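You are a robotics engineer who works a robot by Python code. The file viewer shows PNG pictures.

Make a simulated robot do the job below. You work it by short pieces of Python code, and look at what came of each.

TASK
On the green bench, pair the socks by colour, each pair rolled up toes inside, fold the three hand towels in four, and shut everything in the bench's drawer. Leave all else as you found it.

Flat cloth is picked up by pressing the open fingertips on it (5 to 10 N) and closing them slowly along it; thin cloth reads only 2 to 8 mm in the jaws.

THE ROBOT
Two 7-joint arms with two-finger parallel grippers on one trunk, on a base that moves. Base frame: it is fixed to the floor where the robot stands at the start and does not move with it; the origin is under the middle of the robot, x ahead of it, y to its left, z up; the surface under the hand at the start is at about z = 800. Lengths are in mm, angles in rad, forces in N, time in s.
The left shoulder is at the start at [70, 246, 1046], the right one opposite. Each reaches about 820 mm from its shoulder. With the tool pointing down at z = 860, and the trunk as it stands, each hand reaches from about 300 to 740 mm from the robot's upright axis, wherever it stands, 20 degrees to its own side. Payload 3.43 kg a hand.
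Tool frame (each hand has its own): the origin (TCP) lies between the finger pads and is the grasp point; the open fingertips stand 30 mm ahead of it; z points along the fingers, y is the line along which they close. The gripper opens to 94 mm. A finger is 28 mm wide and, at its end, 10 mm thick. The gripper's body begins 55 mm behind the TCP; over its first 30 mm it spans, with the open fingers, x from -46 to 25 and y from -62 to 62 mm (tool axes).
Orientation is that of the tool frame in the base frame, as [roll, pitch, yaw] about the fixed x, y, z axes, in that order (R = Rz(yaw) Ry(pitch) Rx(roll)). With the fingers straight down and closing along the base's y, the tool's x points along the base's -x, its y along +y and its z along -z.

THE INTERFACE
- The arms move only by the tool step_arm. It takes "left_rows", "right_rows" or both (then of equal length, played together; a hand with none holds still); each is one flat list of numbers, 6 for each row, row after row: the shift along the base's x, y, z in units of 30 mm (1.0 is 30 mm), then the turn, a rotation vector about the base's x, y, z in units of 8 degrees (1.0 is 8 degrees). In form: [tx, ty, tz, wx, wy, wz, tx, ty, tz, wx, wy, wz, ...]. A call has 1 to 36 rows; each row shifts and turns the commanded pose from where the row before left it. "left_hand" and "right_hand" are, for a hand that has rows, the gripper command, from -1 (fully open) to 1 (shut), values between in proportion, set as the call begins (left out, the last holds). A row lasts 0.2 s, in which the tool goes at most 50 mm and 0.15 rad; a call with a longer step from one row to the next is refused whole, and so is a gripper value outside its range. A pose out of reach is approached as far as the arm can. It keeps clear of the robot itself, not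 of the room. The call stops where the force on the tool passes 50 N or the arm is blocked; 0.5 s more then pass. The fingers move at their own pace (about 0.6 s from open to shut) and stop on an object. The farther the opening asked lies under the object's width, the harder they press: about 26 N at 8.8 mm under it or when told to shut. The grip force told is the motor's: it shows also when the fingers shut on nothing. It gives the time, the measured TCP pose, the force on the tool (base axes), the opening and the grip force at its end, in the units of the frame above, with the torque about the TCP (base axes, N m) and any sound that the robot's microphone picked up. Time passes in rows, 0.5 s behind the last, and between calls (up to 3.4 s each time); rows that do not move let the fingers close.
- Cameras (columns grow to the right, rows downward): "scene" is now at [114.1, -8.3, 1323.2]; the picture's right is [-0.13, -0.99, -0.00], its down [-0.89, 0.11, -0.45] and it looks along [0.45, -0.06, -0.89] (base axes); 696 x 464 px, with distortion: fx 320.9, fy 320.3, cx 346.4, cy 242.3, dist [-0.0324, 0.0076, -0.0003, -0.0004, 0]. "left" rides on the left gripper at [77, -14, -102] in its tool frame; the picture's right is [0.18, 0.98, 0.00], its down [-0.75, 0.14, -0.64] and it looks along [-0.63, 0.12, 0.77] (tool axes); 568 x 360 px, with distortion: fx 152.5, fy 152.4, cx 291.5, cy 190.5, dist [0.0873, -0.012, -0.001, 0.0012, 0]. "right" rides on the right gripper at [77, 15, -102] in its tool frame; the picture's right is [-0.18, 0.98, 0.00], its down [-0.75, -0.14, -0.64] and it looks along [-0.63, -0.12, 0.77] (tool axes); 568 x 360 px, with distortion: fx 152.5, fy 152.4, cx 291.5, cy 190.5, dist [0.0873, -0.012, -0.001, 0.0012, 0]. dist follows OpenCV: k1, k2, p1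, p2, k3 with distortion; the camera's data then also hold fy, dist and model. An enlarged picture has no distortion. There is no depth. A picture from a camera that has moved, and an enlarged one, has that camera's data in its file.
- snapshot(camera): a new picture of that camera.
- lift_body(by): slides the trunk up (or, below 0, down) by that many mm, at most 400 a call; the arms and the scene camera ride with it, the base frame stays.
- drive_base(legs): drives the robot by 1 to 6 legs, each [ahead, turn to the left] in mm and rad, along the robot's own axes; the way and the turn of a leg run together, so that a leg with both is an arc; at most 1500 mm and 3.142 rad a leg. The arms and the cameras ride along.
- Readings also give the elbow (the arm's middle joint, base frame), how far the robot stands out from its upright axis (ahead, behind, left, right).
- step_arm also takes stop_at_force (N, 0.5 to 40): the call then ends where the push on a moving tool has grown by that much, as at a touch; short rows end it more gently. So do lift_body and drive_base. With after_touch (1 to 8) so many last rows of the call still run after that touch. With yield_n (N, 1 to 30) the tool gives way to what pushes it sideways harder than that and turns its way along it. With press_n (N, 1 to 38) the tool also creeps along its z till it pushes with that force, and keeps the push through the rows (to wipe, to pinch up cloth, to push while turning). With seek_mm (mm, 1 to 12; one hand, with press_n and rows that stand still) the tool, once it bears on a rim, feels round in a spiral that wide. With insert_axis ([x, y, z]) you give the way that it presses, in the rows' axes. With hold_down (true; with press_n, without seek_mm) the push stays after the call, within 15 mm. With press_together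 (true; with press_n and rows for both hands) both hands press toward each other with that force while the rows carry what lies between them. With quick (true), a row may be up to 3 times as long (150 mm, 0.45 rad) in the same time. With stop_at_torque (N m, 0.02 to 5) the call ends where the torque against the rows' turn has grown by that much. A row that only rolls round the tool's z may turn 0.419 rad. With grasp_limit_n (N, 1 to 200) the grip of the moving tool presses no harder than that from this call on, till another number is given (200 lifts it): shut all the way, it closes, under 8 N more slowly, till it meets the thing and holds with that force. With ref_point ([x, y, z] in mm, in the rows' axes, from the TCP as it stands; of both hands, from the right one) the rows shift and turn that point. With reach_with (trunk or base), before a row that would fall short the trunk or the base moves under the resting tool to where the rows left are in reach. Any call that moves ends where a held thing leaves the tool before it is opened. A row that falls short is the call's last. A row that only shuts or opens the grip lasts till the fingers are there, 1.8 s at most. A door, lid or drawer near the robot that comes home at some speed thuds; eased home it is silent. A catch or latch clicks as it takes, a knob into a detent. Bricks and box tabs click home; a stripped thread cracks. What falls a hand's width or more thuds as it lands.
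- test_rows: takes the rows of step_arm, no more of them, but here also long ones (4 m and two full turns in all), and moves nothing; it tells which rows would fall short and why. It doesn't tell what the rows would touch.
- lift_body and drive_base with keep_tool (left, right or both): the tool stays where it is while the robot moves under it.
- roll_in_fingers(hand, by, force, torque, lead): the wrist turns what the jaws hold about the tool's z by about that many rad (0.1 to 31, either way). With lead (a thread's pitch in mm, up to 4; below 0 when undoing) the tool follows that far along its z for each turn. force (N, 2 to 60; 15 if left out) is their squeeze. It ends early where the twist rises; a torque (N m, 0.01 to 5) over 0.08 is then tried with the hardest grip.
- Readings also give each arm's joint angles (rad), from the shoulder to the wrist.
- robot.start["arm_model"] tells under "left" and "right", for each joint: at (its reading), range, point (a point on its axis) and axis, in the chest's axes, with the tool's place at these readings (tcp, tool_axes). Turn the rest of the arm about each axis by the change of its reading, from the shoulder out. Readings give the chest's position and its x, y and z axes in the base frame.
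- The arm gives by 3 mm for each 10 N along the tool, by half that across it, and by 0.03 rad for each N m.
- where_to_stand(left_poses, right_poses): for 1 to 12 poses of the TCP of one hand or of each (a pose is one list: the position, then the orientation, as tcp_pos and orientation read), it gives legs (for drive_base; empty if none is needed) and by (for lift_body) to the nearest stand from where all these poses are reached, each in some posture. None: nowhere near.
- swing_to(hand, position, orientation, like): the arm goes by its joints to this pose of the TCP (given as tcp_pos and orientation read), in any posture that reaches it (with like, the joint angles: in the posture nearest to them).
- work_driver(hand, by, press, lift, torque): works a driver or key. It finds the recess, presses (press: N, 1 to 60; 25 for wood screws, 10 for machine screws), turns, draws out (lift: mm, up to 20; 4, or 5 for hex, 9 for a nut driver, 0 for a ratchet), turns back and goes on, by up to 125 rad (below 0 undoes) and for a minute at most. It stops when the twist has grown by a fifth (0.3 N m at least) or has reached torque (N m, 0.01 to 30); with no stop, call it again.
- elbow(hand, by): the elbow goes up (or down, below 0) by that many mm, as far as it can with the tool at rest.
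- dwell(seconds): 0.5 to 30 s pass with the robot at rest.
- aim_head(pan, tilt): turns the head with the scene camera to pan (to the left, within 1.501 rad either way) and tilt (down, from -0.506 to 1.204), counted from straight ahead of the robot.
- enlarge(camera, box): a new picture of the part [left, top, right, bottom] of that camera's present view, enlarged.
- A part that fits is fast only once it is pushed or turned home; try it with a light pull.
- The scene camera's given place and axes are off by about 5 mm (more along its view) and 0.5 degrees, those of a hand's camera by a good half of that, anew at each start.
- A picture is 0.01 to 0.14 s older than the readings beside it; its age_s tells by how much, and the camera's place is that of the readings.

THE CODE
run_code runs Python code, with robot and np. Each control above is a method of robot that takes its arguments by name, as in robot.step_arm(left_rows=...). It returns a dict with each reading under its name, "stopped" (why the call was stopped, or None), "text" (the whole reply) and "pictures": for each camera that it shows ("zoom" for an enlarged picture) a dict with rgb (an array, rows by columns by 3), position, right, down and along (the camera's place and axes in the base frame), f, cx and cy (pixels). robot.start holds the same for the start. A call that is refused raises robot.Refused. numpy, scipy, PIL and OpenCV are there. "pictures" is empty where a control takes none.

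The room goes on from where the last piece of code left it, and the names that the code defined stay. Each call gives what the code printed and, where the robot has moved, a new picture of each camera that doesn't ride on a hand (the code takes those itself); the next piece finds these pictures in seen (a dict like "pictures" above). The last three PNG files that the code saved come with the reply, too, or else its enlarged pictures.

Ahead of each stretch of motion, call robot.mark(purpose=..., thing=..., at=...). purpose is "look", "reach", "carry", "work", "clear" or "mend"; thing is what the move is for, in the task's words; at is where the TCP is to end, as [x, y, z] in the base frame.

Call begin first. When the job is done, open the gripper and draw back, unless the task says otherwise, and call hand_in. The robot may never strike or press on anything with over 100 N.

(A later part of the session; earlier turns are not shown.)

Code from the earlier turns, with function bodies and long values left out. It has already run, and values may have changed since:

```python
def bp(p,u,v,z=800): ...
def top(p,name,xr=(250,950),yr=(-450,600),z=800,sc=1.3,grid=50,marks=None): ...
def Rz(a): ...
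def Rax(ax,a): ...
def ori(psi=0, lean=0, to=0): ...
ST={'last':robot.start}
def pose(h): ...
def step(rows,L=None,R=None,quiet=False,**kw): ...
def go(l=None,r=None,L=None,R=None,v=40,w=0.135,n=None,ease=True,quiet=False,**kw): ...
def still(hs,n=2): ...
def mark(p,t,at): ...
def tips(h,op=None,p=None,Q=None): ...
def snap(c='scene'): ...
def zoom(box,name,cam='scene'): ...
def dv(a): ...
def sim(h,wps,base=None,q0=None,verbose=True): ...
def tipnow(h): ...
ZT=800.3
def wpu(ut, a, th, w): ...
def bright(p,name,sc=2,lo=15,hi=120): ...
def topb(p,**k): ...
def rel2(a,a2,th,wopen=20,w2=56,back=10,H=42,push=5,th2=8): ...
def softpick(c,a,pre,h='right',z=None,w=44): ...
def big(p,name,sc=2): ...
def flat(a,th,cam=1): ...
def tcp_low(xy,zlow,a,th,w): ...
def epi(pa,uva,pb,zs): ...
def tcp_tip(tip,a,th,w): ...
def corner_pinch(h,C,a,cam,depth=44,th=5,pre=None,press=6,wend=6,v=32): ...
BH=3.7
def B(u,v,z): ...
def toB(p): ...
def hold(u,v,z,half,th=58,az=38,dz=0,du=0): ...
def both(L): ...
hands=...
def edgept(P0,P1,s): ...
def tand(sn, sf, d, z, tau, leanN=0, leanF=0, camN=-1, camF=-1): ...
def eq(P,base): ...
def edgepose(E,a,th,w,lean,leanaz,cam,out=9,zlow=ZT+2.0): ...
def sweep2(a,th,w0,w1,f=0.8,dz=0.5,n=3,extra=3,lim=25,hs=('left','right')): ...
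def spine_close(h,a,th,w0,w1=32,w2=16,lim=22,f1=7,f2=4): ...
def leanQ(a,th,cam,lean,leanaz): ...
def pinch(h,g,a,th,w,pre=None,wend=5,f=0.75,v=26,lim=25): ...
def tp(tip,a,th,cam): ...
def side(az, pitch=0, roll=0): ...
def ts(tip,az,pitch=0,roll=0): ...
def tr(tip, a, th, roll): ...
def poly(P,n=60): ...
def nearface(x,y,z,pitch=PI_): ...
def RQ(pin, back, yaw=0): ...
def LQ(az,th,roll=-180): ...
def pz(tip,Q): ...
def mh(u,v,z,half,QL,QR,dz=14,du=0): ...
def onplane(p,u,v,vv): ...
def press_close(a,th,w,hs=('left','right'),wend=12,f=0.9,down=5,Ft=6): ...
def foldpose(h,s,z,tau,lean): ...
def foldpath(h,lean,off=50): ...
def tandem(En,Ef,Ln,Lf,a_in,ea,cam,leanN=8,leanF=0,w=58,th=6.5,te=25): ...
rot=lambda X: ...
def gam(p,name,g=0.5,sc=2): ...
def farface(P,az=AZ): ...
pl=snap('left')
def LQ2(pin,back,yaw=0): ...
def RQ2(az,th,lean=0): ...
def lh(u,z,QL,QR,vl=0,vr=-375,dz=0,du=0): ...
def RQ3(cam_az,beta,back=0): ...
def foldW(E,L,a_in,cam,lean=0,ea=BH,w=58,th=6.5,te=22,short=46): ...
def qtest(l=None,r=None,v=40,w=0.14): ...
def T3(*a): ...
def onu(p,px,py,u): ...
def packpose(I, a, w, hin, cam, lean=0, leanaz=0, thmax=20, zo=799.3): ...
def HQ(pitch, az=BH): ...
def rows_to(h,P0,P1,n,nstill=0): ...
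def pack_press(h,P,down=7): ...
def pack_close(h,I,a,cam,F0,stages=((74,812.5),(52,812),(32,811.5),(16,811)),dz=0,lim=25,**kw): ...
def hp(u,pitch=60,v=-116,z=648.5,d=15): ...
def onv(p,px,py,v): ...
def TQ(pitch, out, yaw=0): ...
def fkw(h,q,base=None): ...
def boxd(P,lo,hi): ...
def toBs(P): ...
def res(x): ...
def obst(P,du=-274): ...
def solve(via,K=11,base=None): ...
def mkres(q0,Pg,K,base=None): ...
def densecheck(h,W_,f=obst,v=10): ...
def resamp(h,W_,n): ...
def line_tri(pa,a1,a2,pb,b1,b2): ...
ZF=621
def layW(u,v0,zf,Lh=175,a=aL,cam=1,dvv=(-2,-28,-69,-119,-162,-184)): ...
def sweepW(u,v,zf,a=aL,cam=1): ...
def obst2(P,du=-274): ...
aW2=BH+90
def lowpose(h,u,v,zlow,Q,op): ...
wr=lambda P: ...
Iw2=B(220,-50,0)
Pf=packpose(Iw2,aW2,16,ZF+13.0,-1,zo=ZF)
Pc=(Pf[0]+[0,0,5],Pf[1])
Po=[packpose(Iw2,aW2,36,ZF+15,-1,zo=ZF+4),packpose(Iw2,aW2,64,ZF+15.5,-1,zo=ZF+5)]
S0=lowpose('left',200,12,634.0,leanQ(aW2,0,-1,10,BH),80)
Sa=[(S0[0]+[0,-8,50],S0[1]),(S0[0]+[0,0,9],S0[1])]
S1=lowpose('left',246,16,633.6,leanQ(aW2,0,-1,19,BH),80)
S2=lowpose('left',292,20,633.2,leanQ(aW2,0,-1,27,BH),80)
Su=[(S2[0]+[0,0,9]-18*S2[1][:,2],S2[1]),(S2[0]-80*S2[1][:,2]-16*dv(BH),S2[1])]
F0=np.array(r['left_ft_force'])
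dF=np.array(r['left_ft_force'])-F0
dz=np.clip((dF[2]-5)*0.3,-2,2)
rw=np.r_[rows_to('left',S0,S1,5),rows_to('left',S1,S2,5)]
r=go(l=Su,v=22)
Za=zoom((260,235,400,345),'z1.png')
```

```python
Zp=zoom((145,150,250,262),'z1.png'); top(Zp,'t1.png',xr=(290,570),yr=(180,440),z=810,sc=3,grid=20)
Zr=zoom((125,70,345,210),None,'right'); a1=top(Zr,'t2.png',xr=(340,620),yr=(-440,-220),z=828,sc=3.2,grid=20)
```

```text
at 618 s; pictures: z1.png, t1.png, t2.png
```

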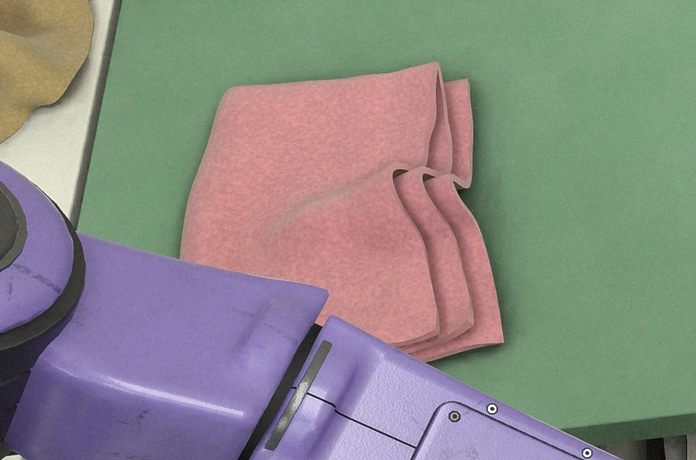

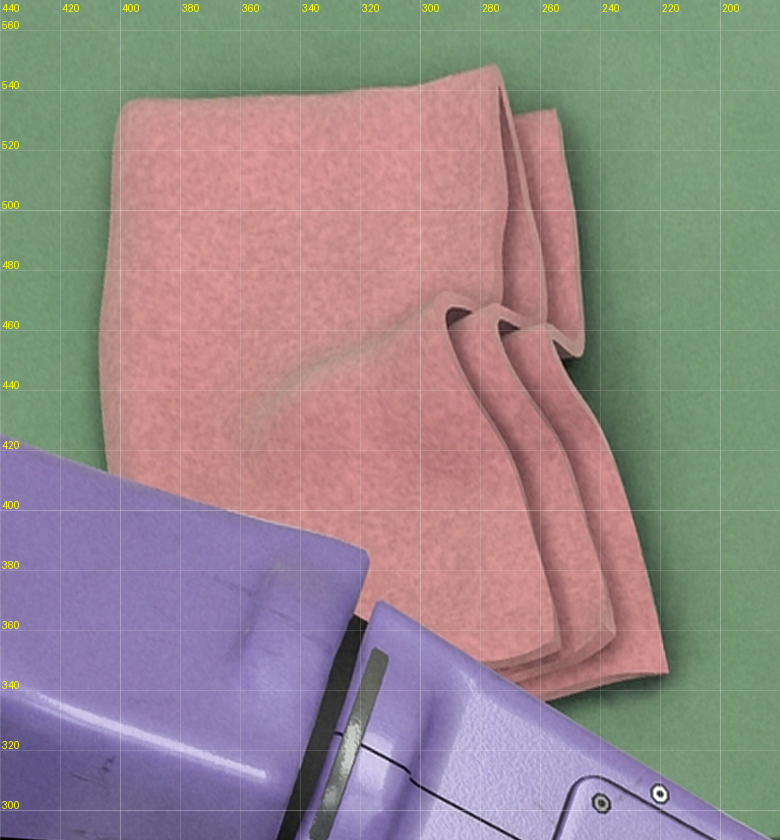

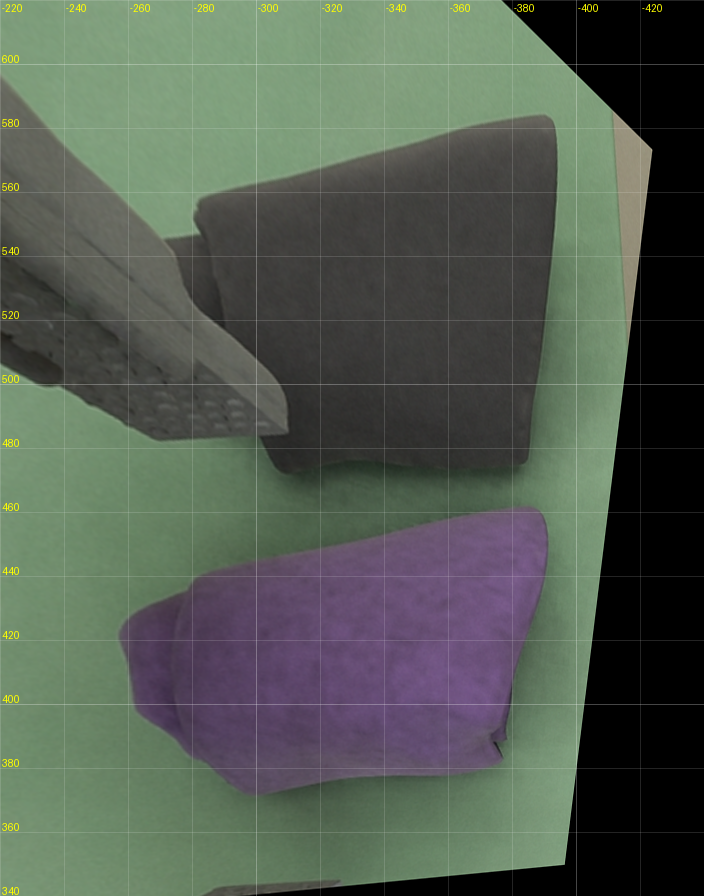

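```python
aP=11; Ip=np.array([326,319,0.])+62*dv(aP)
gp=packpose(Ip,aP,70,812.5,-1)
Lw=[pz(B(215,55,800),Rz(-12)@leanQ(aW2,0,-1,20,BH)),pz(B(235,170,870),Rz(-48)@leanQ(aW2,0,-1,10,BH+40)),pz(B(345,275,875),Rz(8)@gp[1]),(gp[0]+[-2,0,40],gp[1]),(gp[0]+[0,0,9],gp[1])]
c=np.array([414,-332,0.]); a=5; zc=ZT+30.8
Rw=[(c-12*dv(a)+[0,0,zc+72],ori(a+90,7,a)),(c-10*dv(a)+[0,0,zc+56],ori(a+90,7,a)),(c-9*dv(a)+[0,0,zc+36],ori(a+90,7,a)),(c-7*dv(a)+[0,0,zc+14],ori(a+90,6,a)),(c+[0,0,zc],ori(a+90,0,a))]
for P in Rw: T=tips('right',88,*P); print(np.round(T[[0,2,4,6]][:,[0,2]]).tolist())
print(qtest(l=Lw,r=Rw)); print(densecheck('left',Lw,obst2,20))
```

```text
[[448.0, 879.0], [458.0, 880.0], [361.0, 868.0], [351.0, 867.0]]
[[450.0, 863.0], [460.0, 864.0], [363.0, 852.0], [353.0, 851.0]]
[[451.0, 843.0], [461.0, 844.0], [364.0, 832.0], [354.0, 831.0]]
[[453.0, 820.0], [462.0, 821.0], [365.0, 811.0], [355.0, 810.0]]
[[457.0, 801.0], [467.0, 801.0], [369.0, 801.0], [359.0, 801.0]]
every row is in reach
[45 58 68 71 68 67 67 69 72 76 78 80 82 83 84 85 85 85 84 83 80 78 77 75
 73 71 70 70 69 60 47 32 10]
at 618 s; pictures: scene
```

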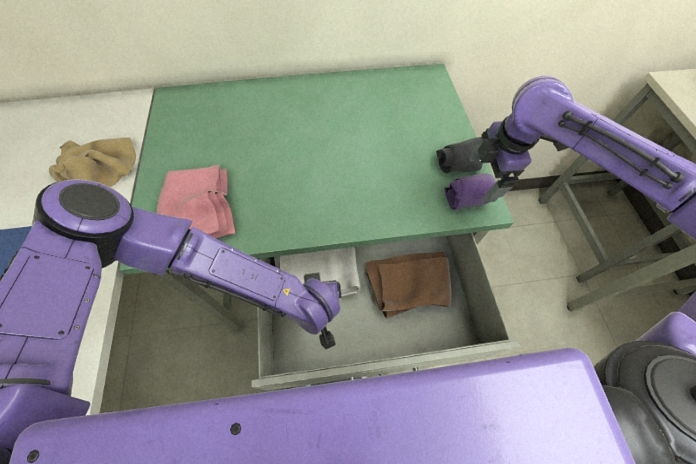

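```python
c=np.array([417,-330,0.])
Rw=[(c-10*dv(a)+[0,0,zc+72],ori(a+90,6,a)),(c-7*dv(a)+[0,0,zc+56],ori(a+90,6,a)),(c-5*dv(a)+[0,0,zc+36],ori(a+90,5,a)),(c-3*dv(a)+[0,0,zc+14],ori(a+90,3,a)),(c+[0,0,zc+0.5],ori(a+90,0,a))]
mark('reach','pink towel',gp[0])
r=go(l=Lw,r=Rw,L=70,R=90,v=32)
p=snap('scene'); big(p,'s.png',2); hands()
```

```text
t=621.6 stop=None
 l p=[348.8, 324.0, 845.1] o=[2.976, 0.004, 1.761] F=[0.2, 0.2, 0.1] op=70.0 g=0.0 q=[1.887, 0.965, 0.784, 1.861, -1.41, -1.086, -0.236]
 r p=[417.3, -329.9, 831.5] o=[3.14, -0.004, -1.48] F=[0.7, 0.4, 0.8] op=89.7 g=0.0 q=[1.189, 1.054, 1.665, 1.497, -1.279, -1.578, -0.681]
  > left joints allow a turn about the tool's z of: [2.793, -5.236] | right joints allow a turn about the tool's z of: [3.665, -2.269]
at 622 s; pictures: scene, s.png, h.png
```

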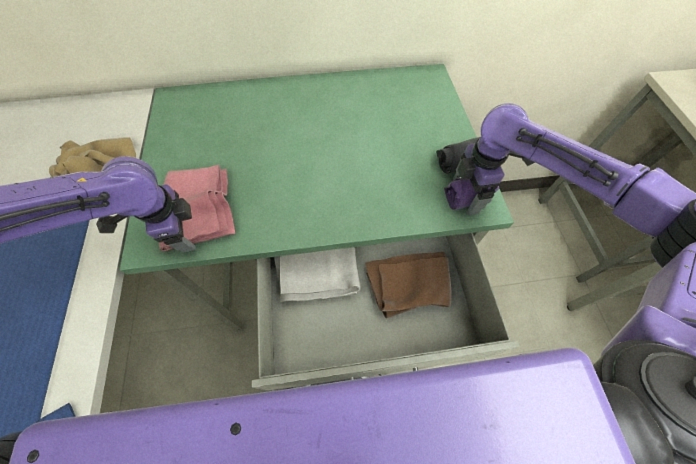

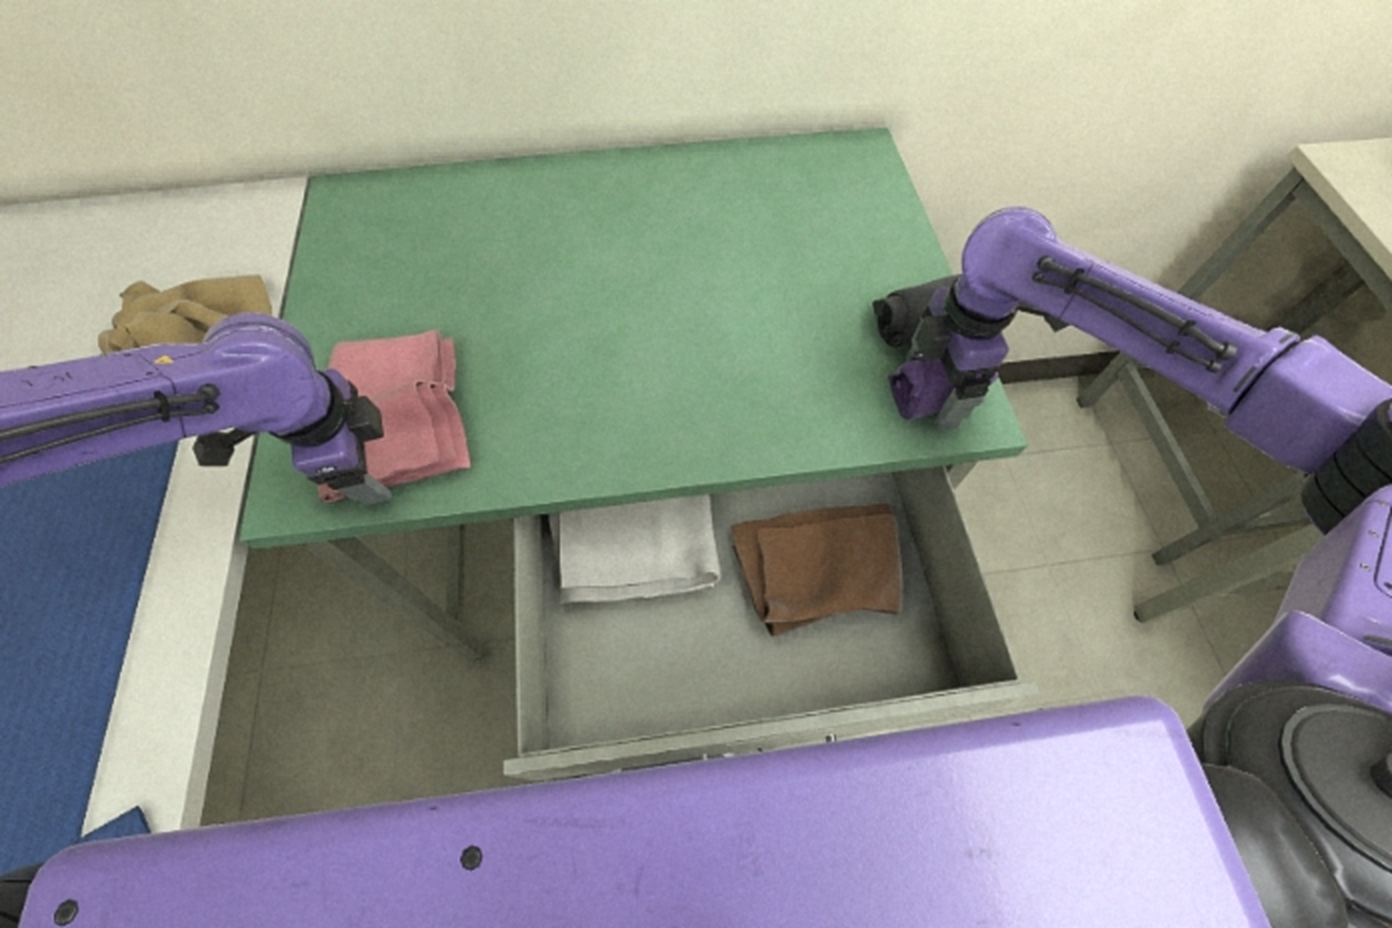

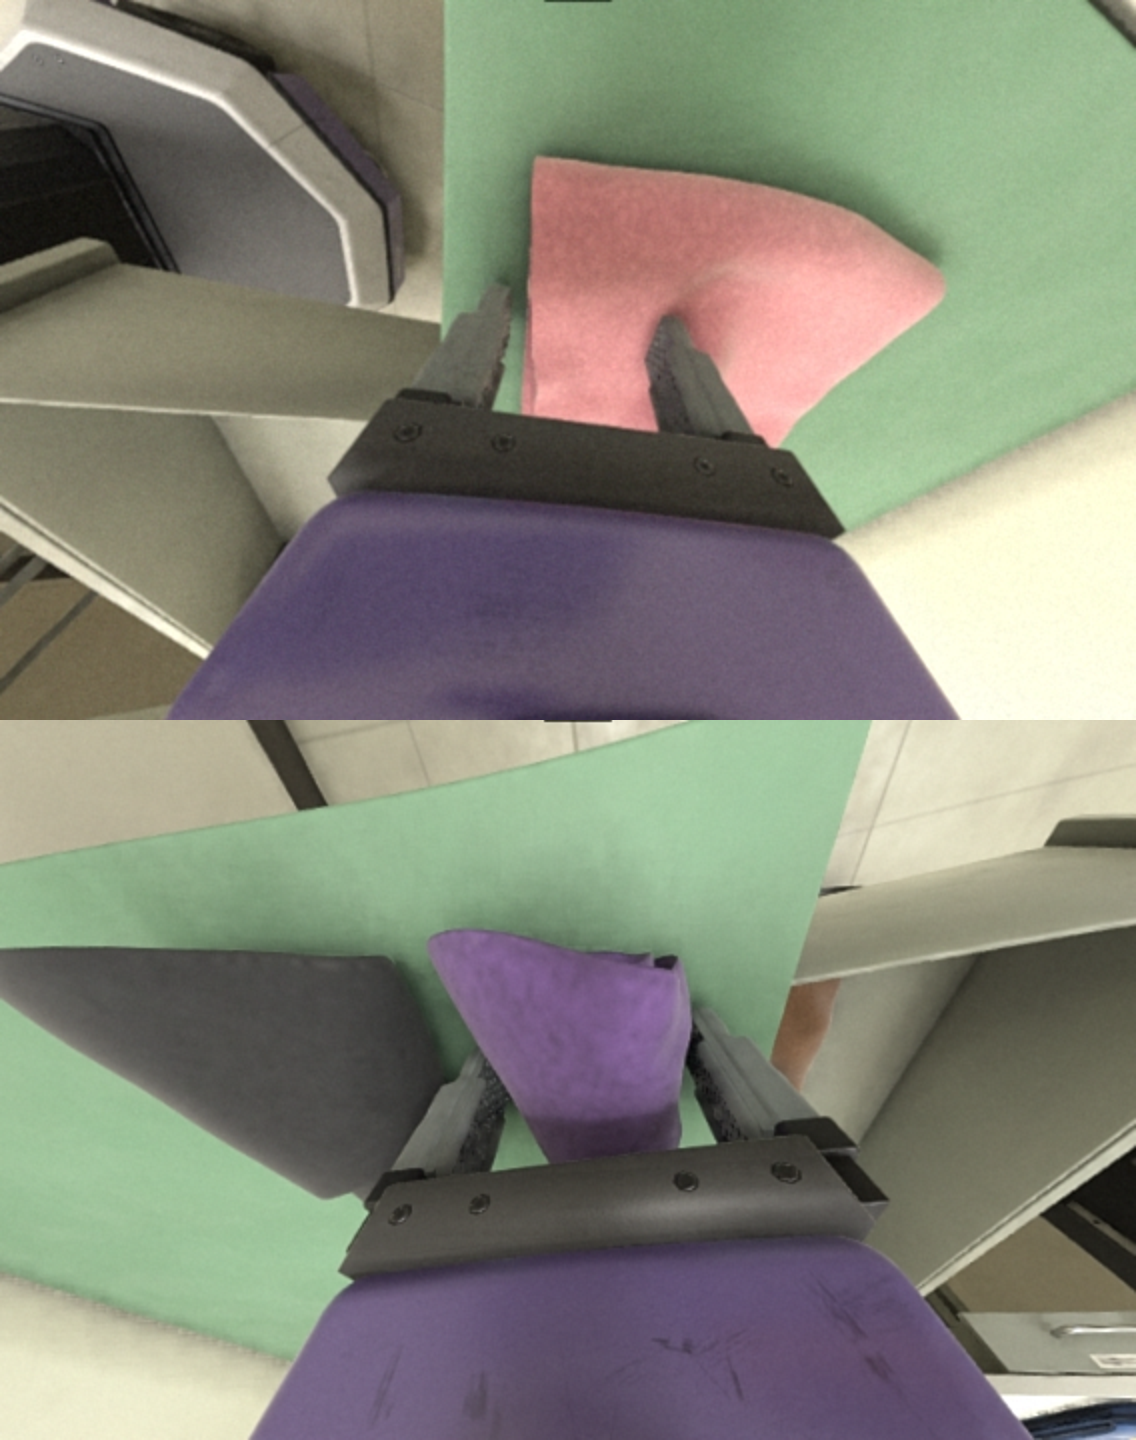

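```python
print('pink edge',[bp(pl,x/2,y/2,804).round(0) for x,y in[(528,270),(523,350),(523,400)]],tips('left')[[0,1]].round(0))
F0=np.array(ST['last']['left_ft_force'])
mark('reach','purple socks',Rw[-1][0])
r=step({'right':np.zeros((3,6))},R=42,grasp_limit_n=12)
mark('reach','pink towel',gp[0])
F0,dF=pack_press('left',gp,down=9)
dz=float(np.clip((dF[2]-5)*0.4,-2,1))
r=pack_close('left',Ip,aP,-1,F0,stages=((70,812.5),(50,812),(32,811.5),(16,811)),dz=dz)
hands()
```

```text
pink edge [array([323., 341., 804.]), array([331., 298., 804.]), array([341., 261., 804.])] [[322. 305. 810.]
 [317. 332. 810.]]
t=624.7 stop=None
 r p=[417.0, -329.9, 832.4] o=[3.138, -0.004, -1.48] F=[0.5, 0.3, 1.2] op=40.7 g=1.2 q=[1.192, 1.054, 1.662, 1.497, -1.276, -1.581, -0.679]
  > right joints allow a turn about the tool's z of: [3.665, -2.269]
low 800.3 814.0 [0.5 0.1 2.3]
50 49.8 800.6 812.0 [-3.9 -0.4  3.7]
32 31.0 800.7 811.5 [-4.7 -0.4  4.3]
t=628.5 stop=None
 l p=[368.5, 326.3, 837.4] o=[2.789, 0.009, 1.763] F=[-2.5, -0.8, 4.7] op=19.2 g=26.1 q=[1.864, 0.969, 0.756, 1.89, -1.731, -0.951, -0.073]
  > left joints allow a turn about the tool's z of: [2.967, -3.142]
16 19.2 802.4 812.4 [-2.5 -1.4  4.3]
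at 628 s; pictures: scene, h.png
```

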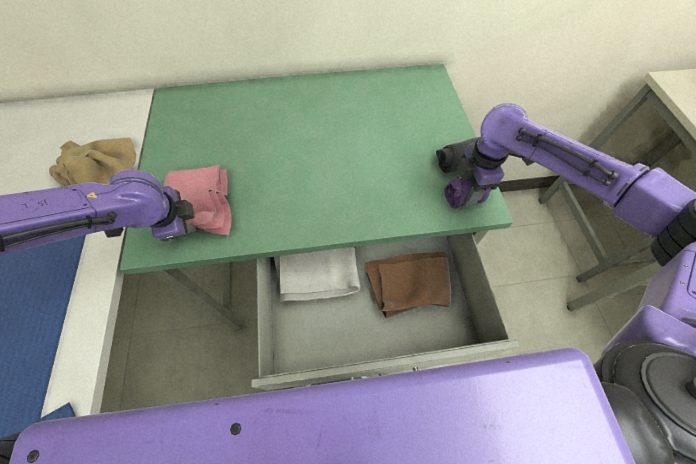

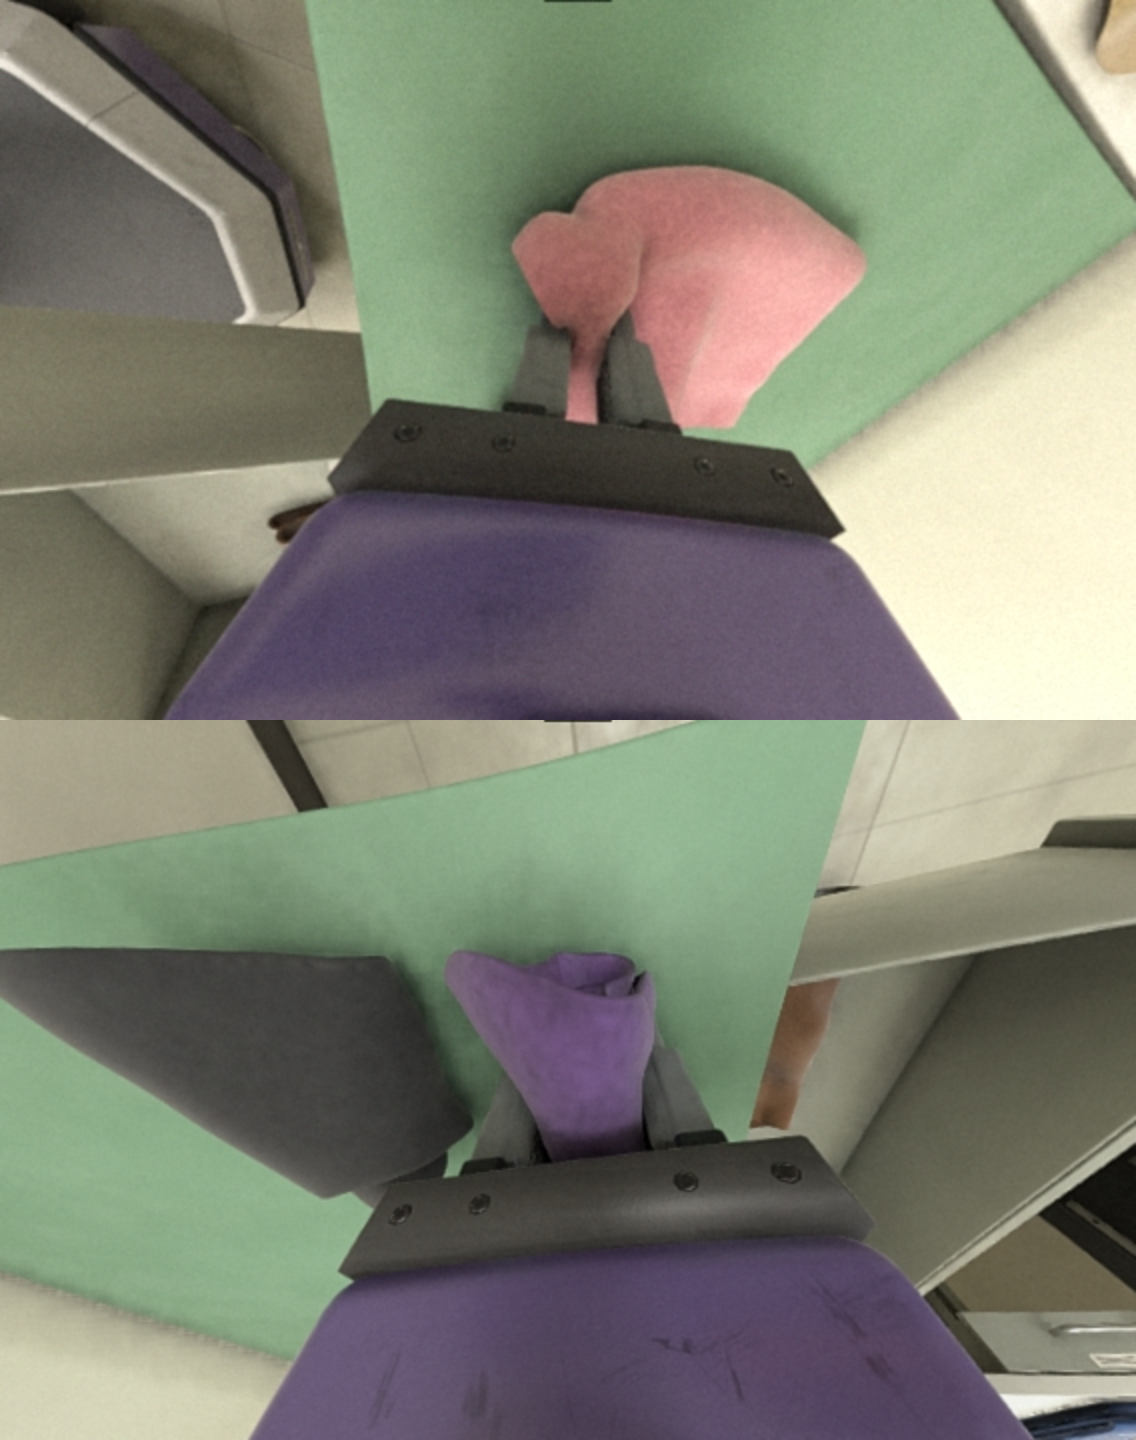

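```python
tP=tipnow('left')
Lw=[pz(np.r_[tP[:2]+2*dv(aP)[:2],850],flat(aP,19,-1)),pz(np.r_[tP[:2]+16*dv(aP)[:2],908],flat(aP,18,-1))]
Qp=pose('right')[1]
Rw=[(c+[-2,0,zc+22],Qp),(c+[-14,3,zc+52],Qp)]
mark('carry','purple socks',B(122,-300,652))
r=go(l=Lw,r=Rw,R=37,v=16)
Zr=zoom((430,150,530,225),'z1.png'); Zp=zoom((140,150,250,262),'z2.png'); hands()
```

```text
t=630.5 stop=None
 l p=[386.7, 330.7, 934.7] o=[2.833, -0.004, 1.761] F=[0.3, 0.5, -0.3] op=19.2 g=25.9 q=[2.054, 1.009, 0.836, 1.892, -1.374, -1.201, -0.218]
 r p=[404.1, -326.9, 882.4] o=[3.138, -0.004, -1.48] F=[0.7, 0.2, -0.3] op=37.1 g=1.1 q=[1.241, 1.131, 1.714, 1.628, -1.199, -1.714, -0.581]
  > left joints allow a turn about the tool's z of: [2.793, -5.061] | right joints allow a turn about the tool's z of: [3.665, -2.443]
at 631 s; pictures: scene, z1.png, z2.png, h.png
```

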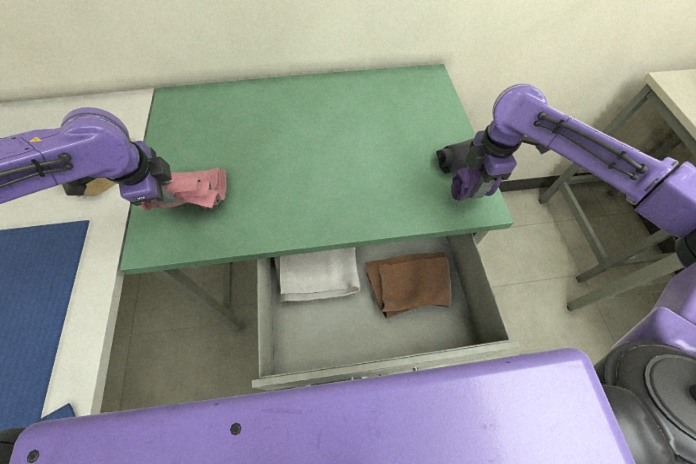

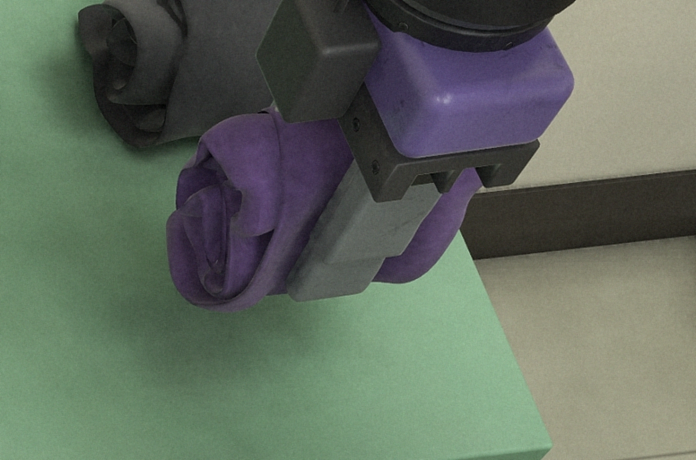

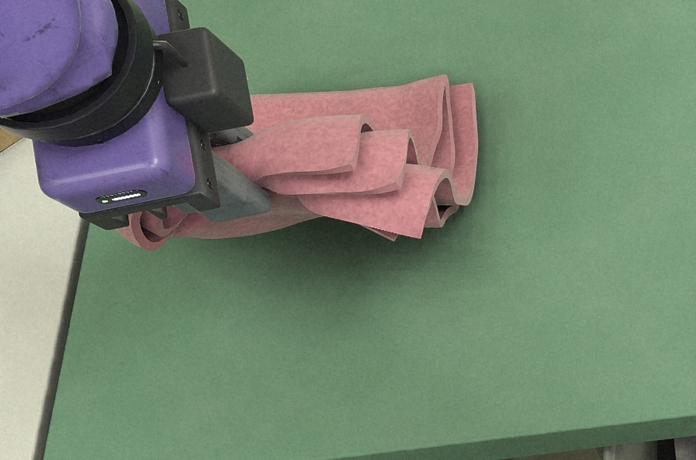

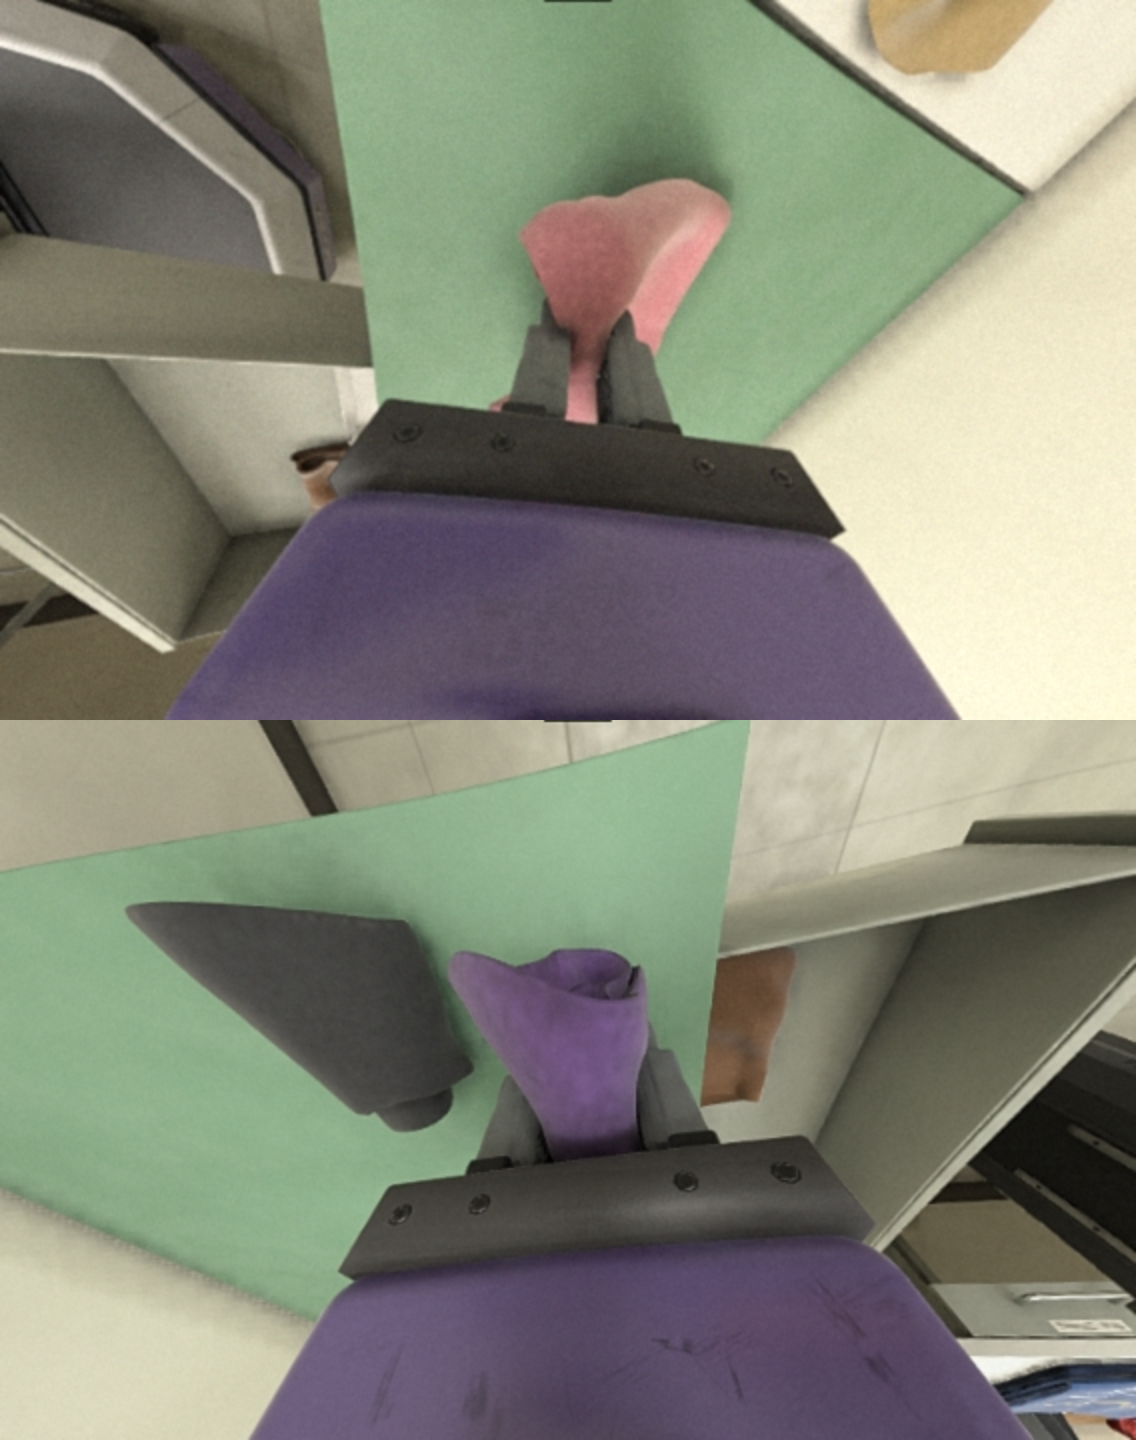

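```python
def PQ(t,lam): return leanQ(aW2,t,-1,lam,BH+180)
Lw=[pz(B(440,292,970),flat(aP,16,-1)),pz(B(425,280,1020),flat(aP+6,14,-1)),pz(B(330,215,1025),flat(aP+35,12,-1)),pz(B(225,130,1005),Rz(-18)@PQ(12,3)),pz(B(170,98,945),PQ(14,6)),pz(B(158,90,880),PQ(17,8)),pz(B(154,88,830),PQ(18,9))]
def SQ(az,lam=0): return Rax(np.cross([0,0,-1.],dv(BH+180)),lam)@ori(az+180,0,az)
print(np.round(SQ(-85)[:,0],2),np.round(Qp[:,0],2))
Rw=[pz(B(345,-355,862),SQ(-76)),pz(B(285,-335,850),SQ(-56)),pz(B(228,-312,812),SQ(-33)),pz(B(185,-300,760),SQ(-12)),pz(B(148,-298,705),SQ(BH)),pz(B(127,-298,665),SQ(BH)),pz(B(124,-298,638),SQ(BH))]
print(qtest(l=Lw,r=Rw)); print(densecheck('right',Rw+[pz(B(124,-298,622),SQ(BH))],obst2,20)); print(densecheck('left',Lw,obst2,30))
```

```text
[ 0.09 -1.    0.  ] [ 0.09 -1.    0.  ]
every row is in reach
[56 59 61 61 60 58 57 54 52 50 47 44 41 40 40 41 44 49 55 51 47 43 41 39
 38 38 39 40 41 42 38 26 15 14 14 14]
[126 153 180 206 213 214 215 216 217 217 218 218 218 219 219 218 218 217
 216 215 214 214 213 212 212 211 209 206 202 197 190 183 166 136 108  80]
at 631 s; pictures: scene
```

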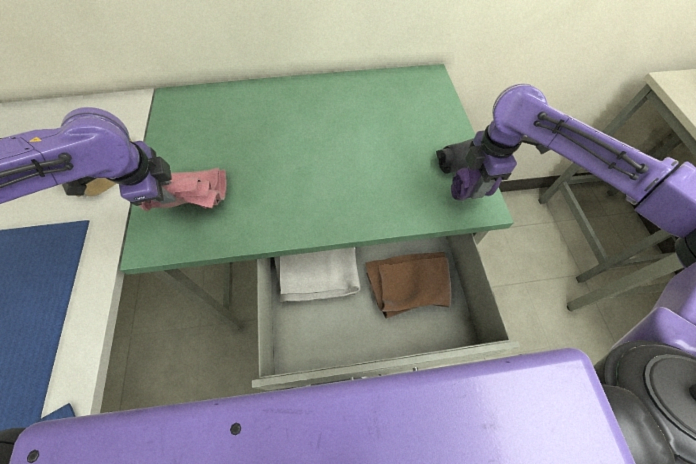

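```python
Rw=[pz(B(345,-355,862),SQ(-76)),pz(B(285,-335,850),SQ(-56)),pz(B(228,-310,812),SQ(-33)),pz(B(185,-296,760),SQ(-12)),pz(B(150,-292,705),SQ(BH)),pz(B(136,-292,668),SQ(BH)),pz(B(134,-292,640),SQ(BH))]
mark('carry','pink towel',Lw[-1][0])
r=go(l=Lw,r=Rw,v=24,w=0.12)
p=snap('scene'); big(p,'s.png',2); hands()
```

```text
t=636.3 stop=None
 l p=[152.2, 101.8, 857.5] o=[2.828, -0.161, -3.081] F=[-1.1, 3.3, -1.9] op=13.4 g=25.1 q=[2.189, -0.089, 0.703, 2.105, -0.721, -0.993, 1.754]
 r p=[152.3, -270.0, 670.1] o=[3.142, 0.002, 0.066] F=[0.7, -1.4, -0.2] op=36.9 g=0.7 q=[0.749, 1.262, 1.377, 2.07, -2.112, -1.072, -1.73]
  > left joints allow a turn about the tool's z of: [5.76, -0.873] | right joints allow a turn about the tool's z of: [4.712, -1.222]
at 637 s; pictures: scene, s.png, h.png
```

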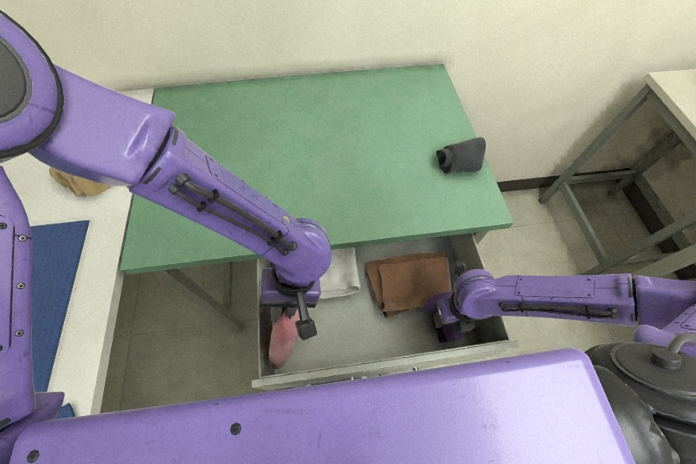

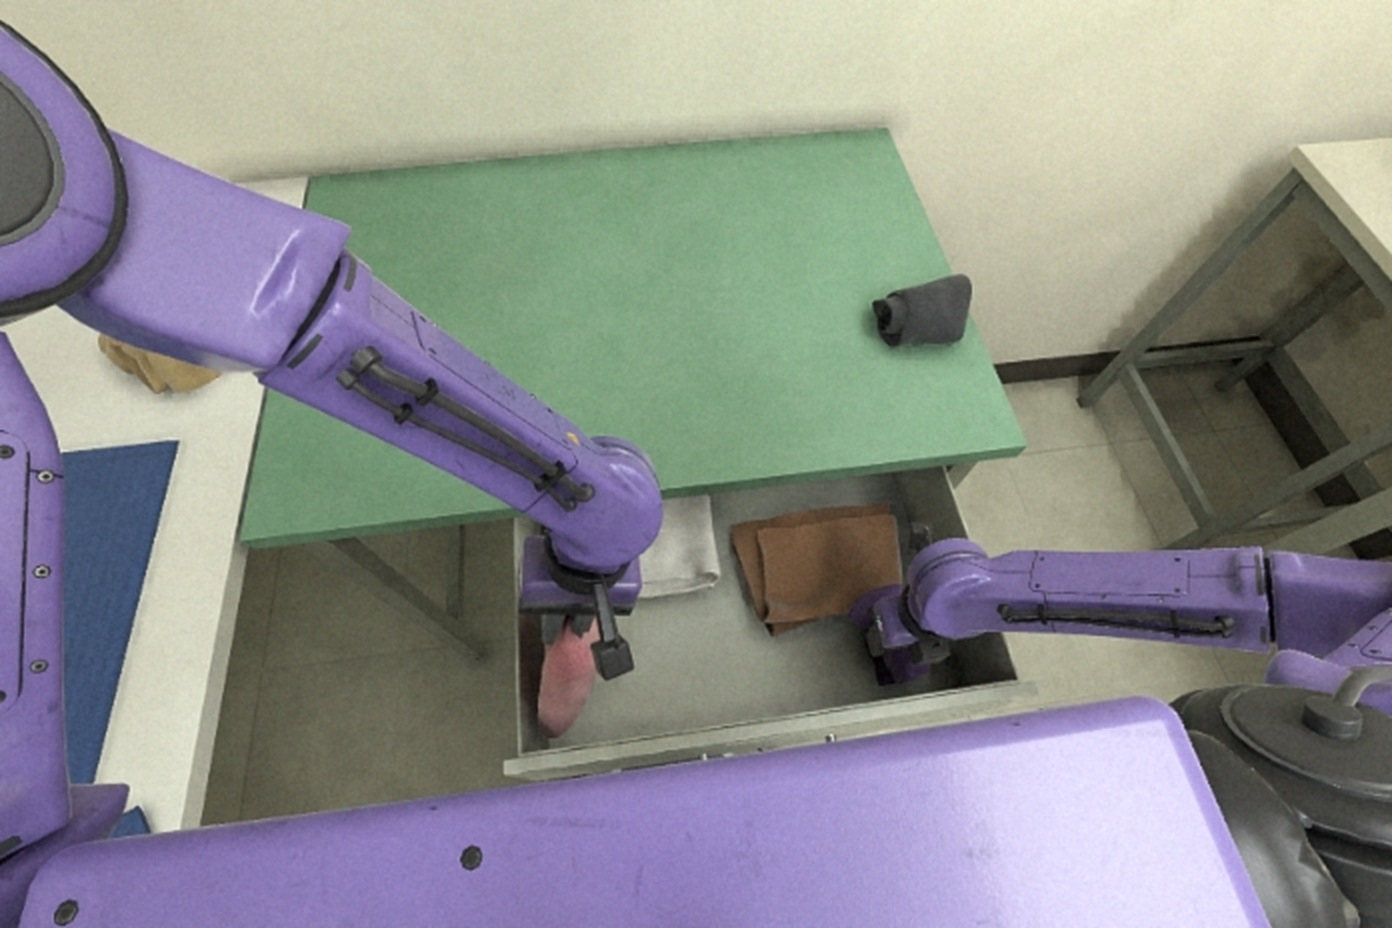

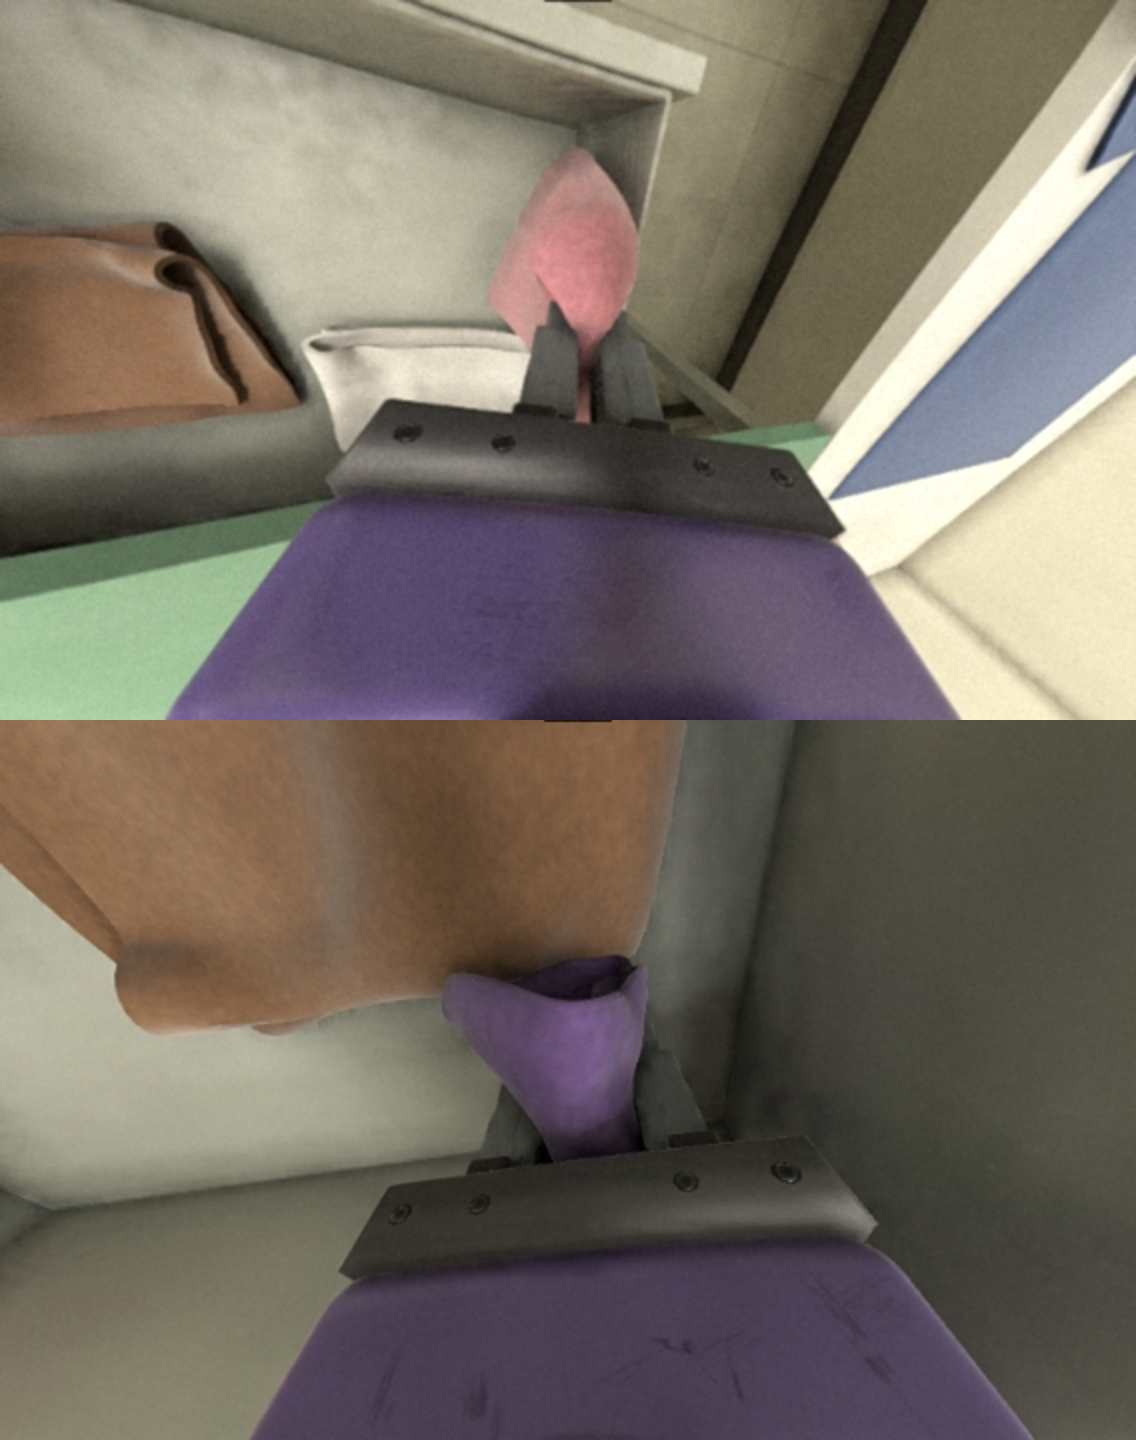

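```python
Zb=zoom((245,290,325,378),'z1.png'); Zl=zoom((225,60,345,200),'z2.png','left'); Zr=zoom((400,275,490,355),'z3.png')
```

```text
at 637 s; pictures: z1.png, z2.png, z3.png
```

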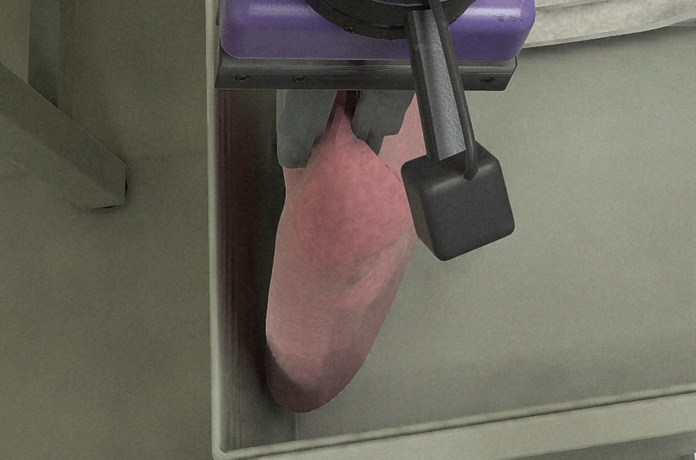

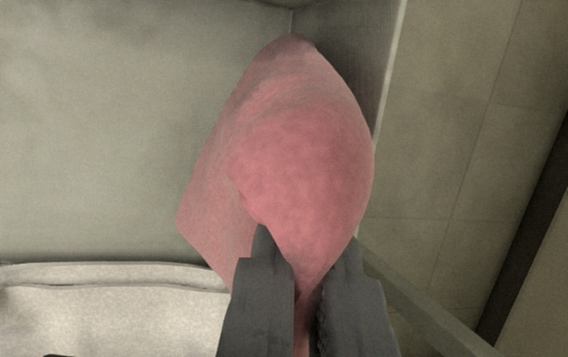

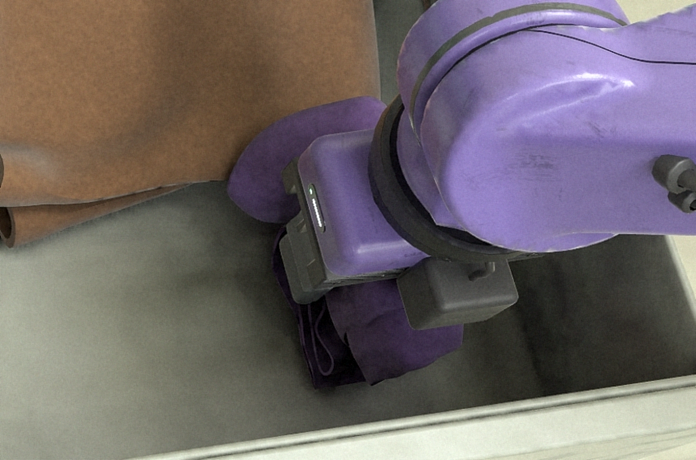

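```python
mark('carry','purple socks',pz(B(120,-292,623),SQ(BH))[0])
r=go(r=[pz(B(122,-292,634),SQ(BH)),pz(B(120,-292,623.5),SQ(BH))],v=10)
mark('clear','purple socks',B(240,-300,830))
r=step(still(('right',),3),R=80,quiet=True); print(r['right_ft_force'])
Rw=[pz(B(121,-291,660),SQ(BH)),pz(B(132,-289,712),SQ(BH)),pz(B(180,-290,760),SQ(-20)),pz(B(232,-300,800),SQ(-52))]
print(qtest(r=Rw),densecheck('right',Rw,obst2,20))
r=go(r=Rw,v=26)
p=snap('scene'); big(p,'s.png',2); hands()
```

```text
t=638.4 stop=None
 r p=[138.3, -269.9, 654.3] o=[-3.14, 0.002, 0.066] F=[1.2, -2.0, 2.9] op=37.1 g=0.6 q=[0.721, 1.241, 1.346, 2.046, -2.185, -1.03, -1.698]
  > right joints allow a turn about the tool's z of: [4.887, -1.396]
[1.2, -1.5, 1.5]
every row is in reach [15 16 20 33 44 51 51 50 49 49 48 48 47 47 47 48 48 49 50 51 53 52 48 44]
t=642.5 stop=None
 r p=[250.8, -272.1, 830.1] o=[-3.142, 0.0, -0.914] F=[0.5, -0.6, -0.1] op=79.8 g=0.1 q=[1.087, 1.386, 1.59, 2.206, -1.489, -1.499, -0.859]
  > right joints allow a turn about the tool's z of: [3.84, -2.094]
at 642 s; pictures: scene, s.png, h.png
```

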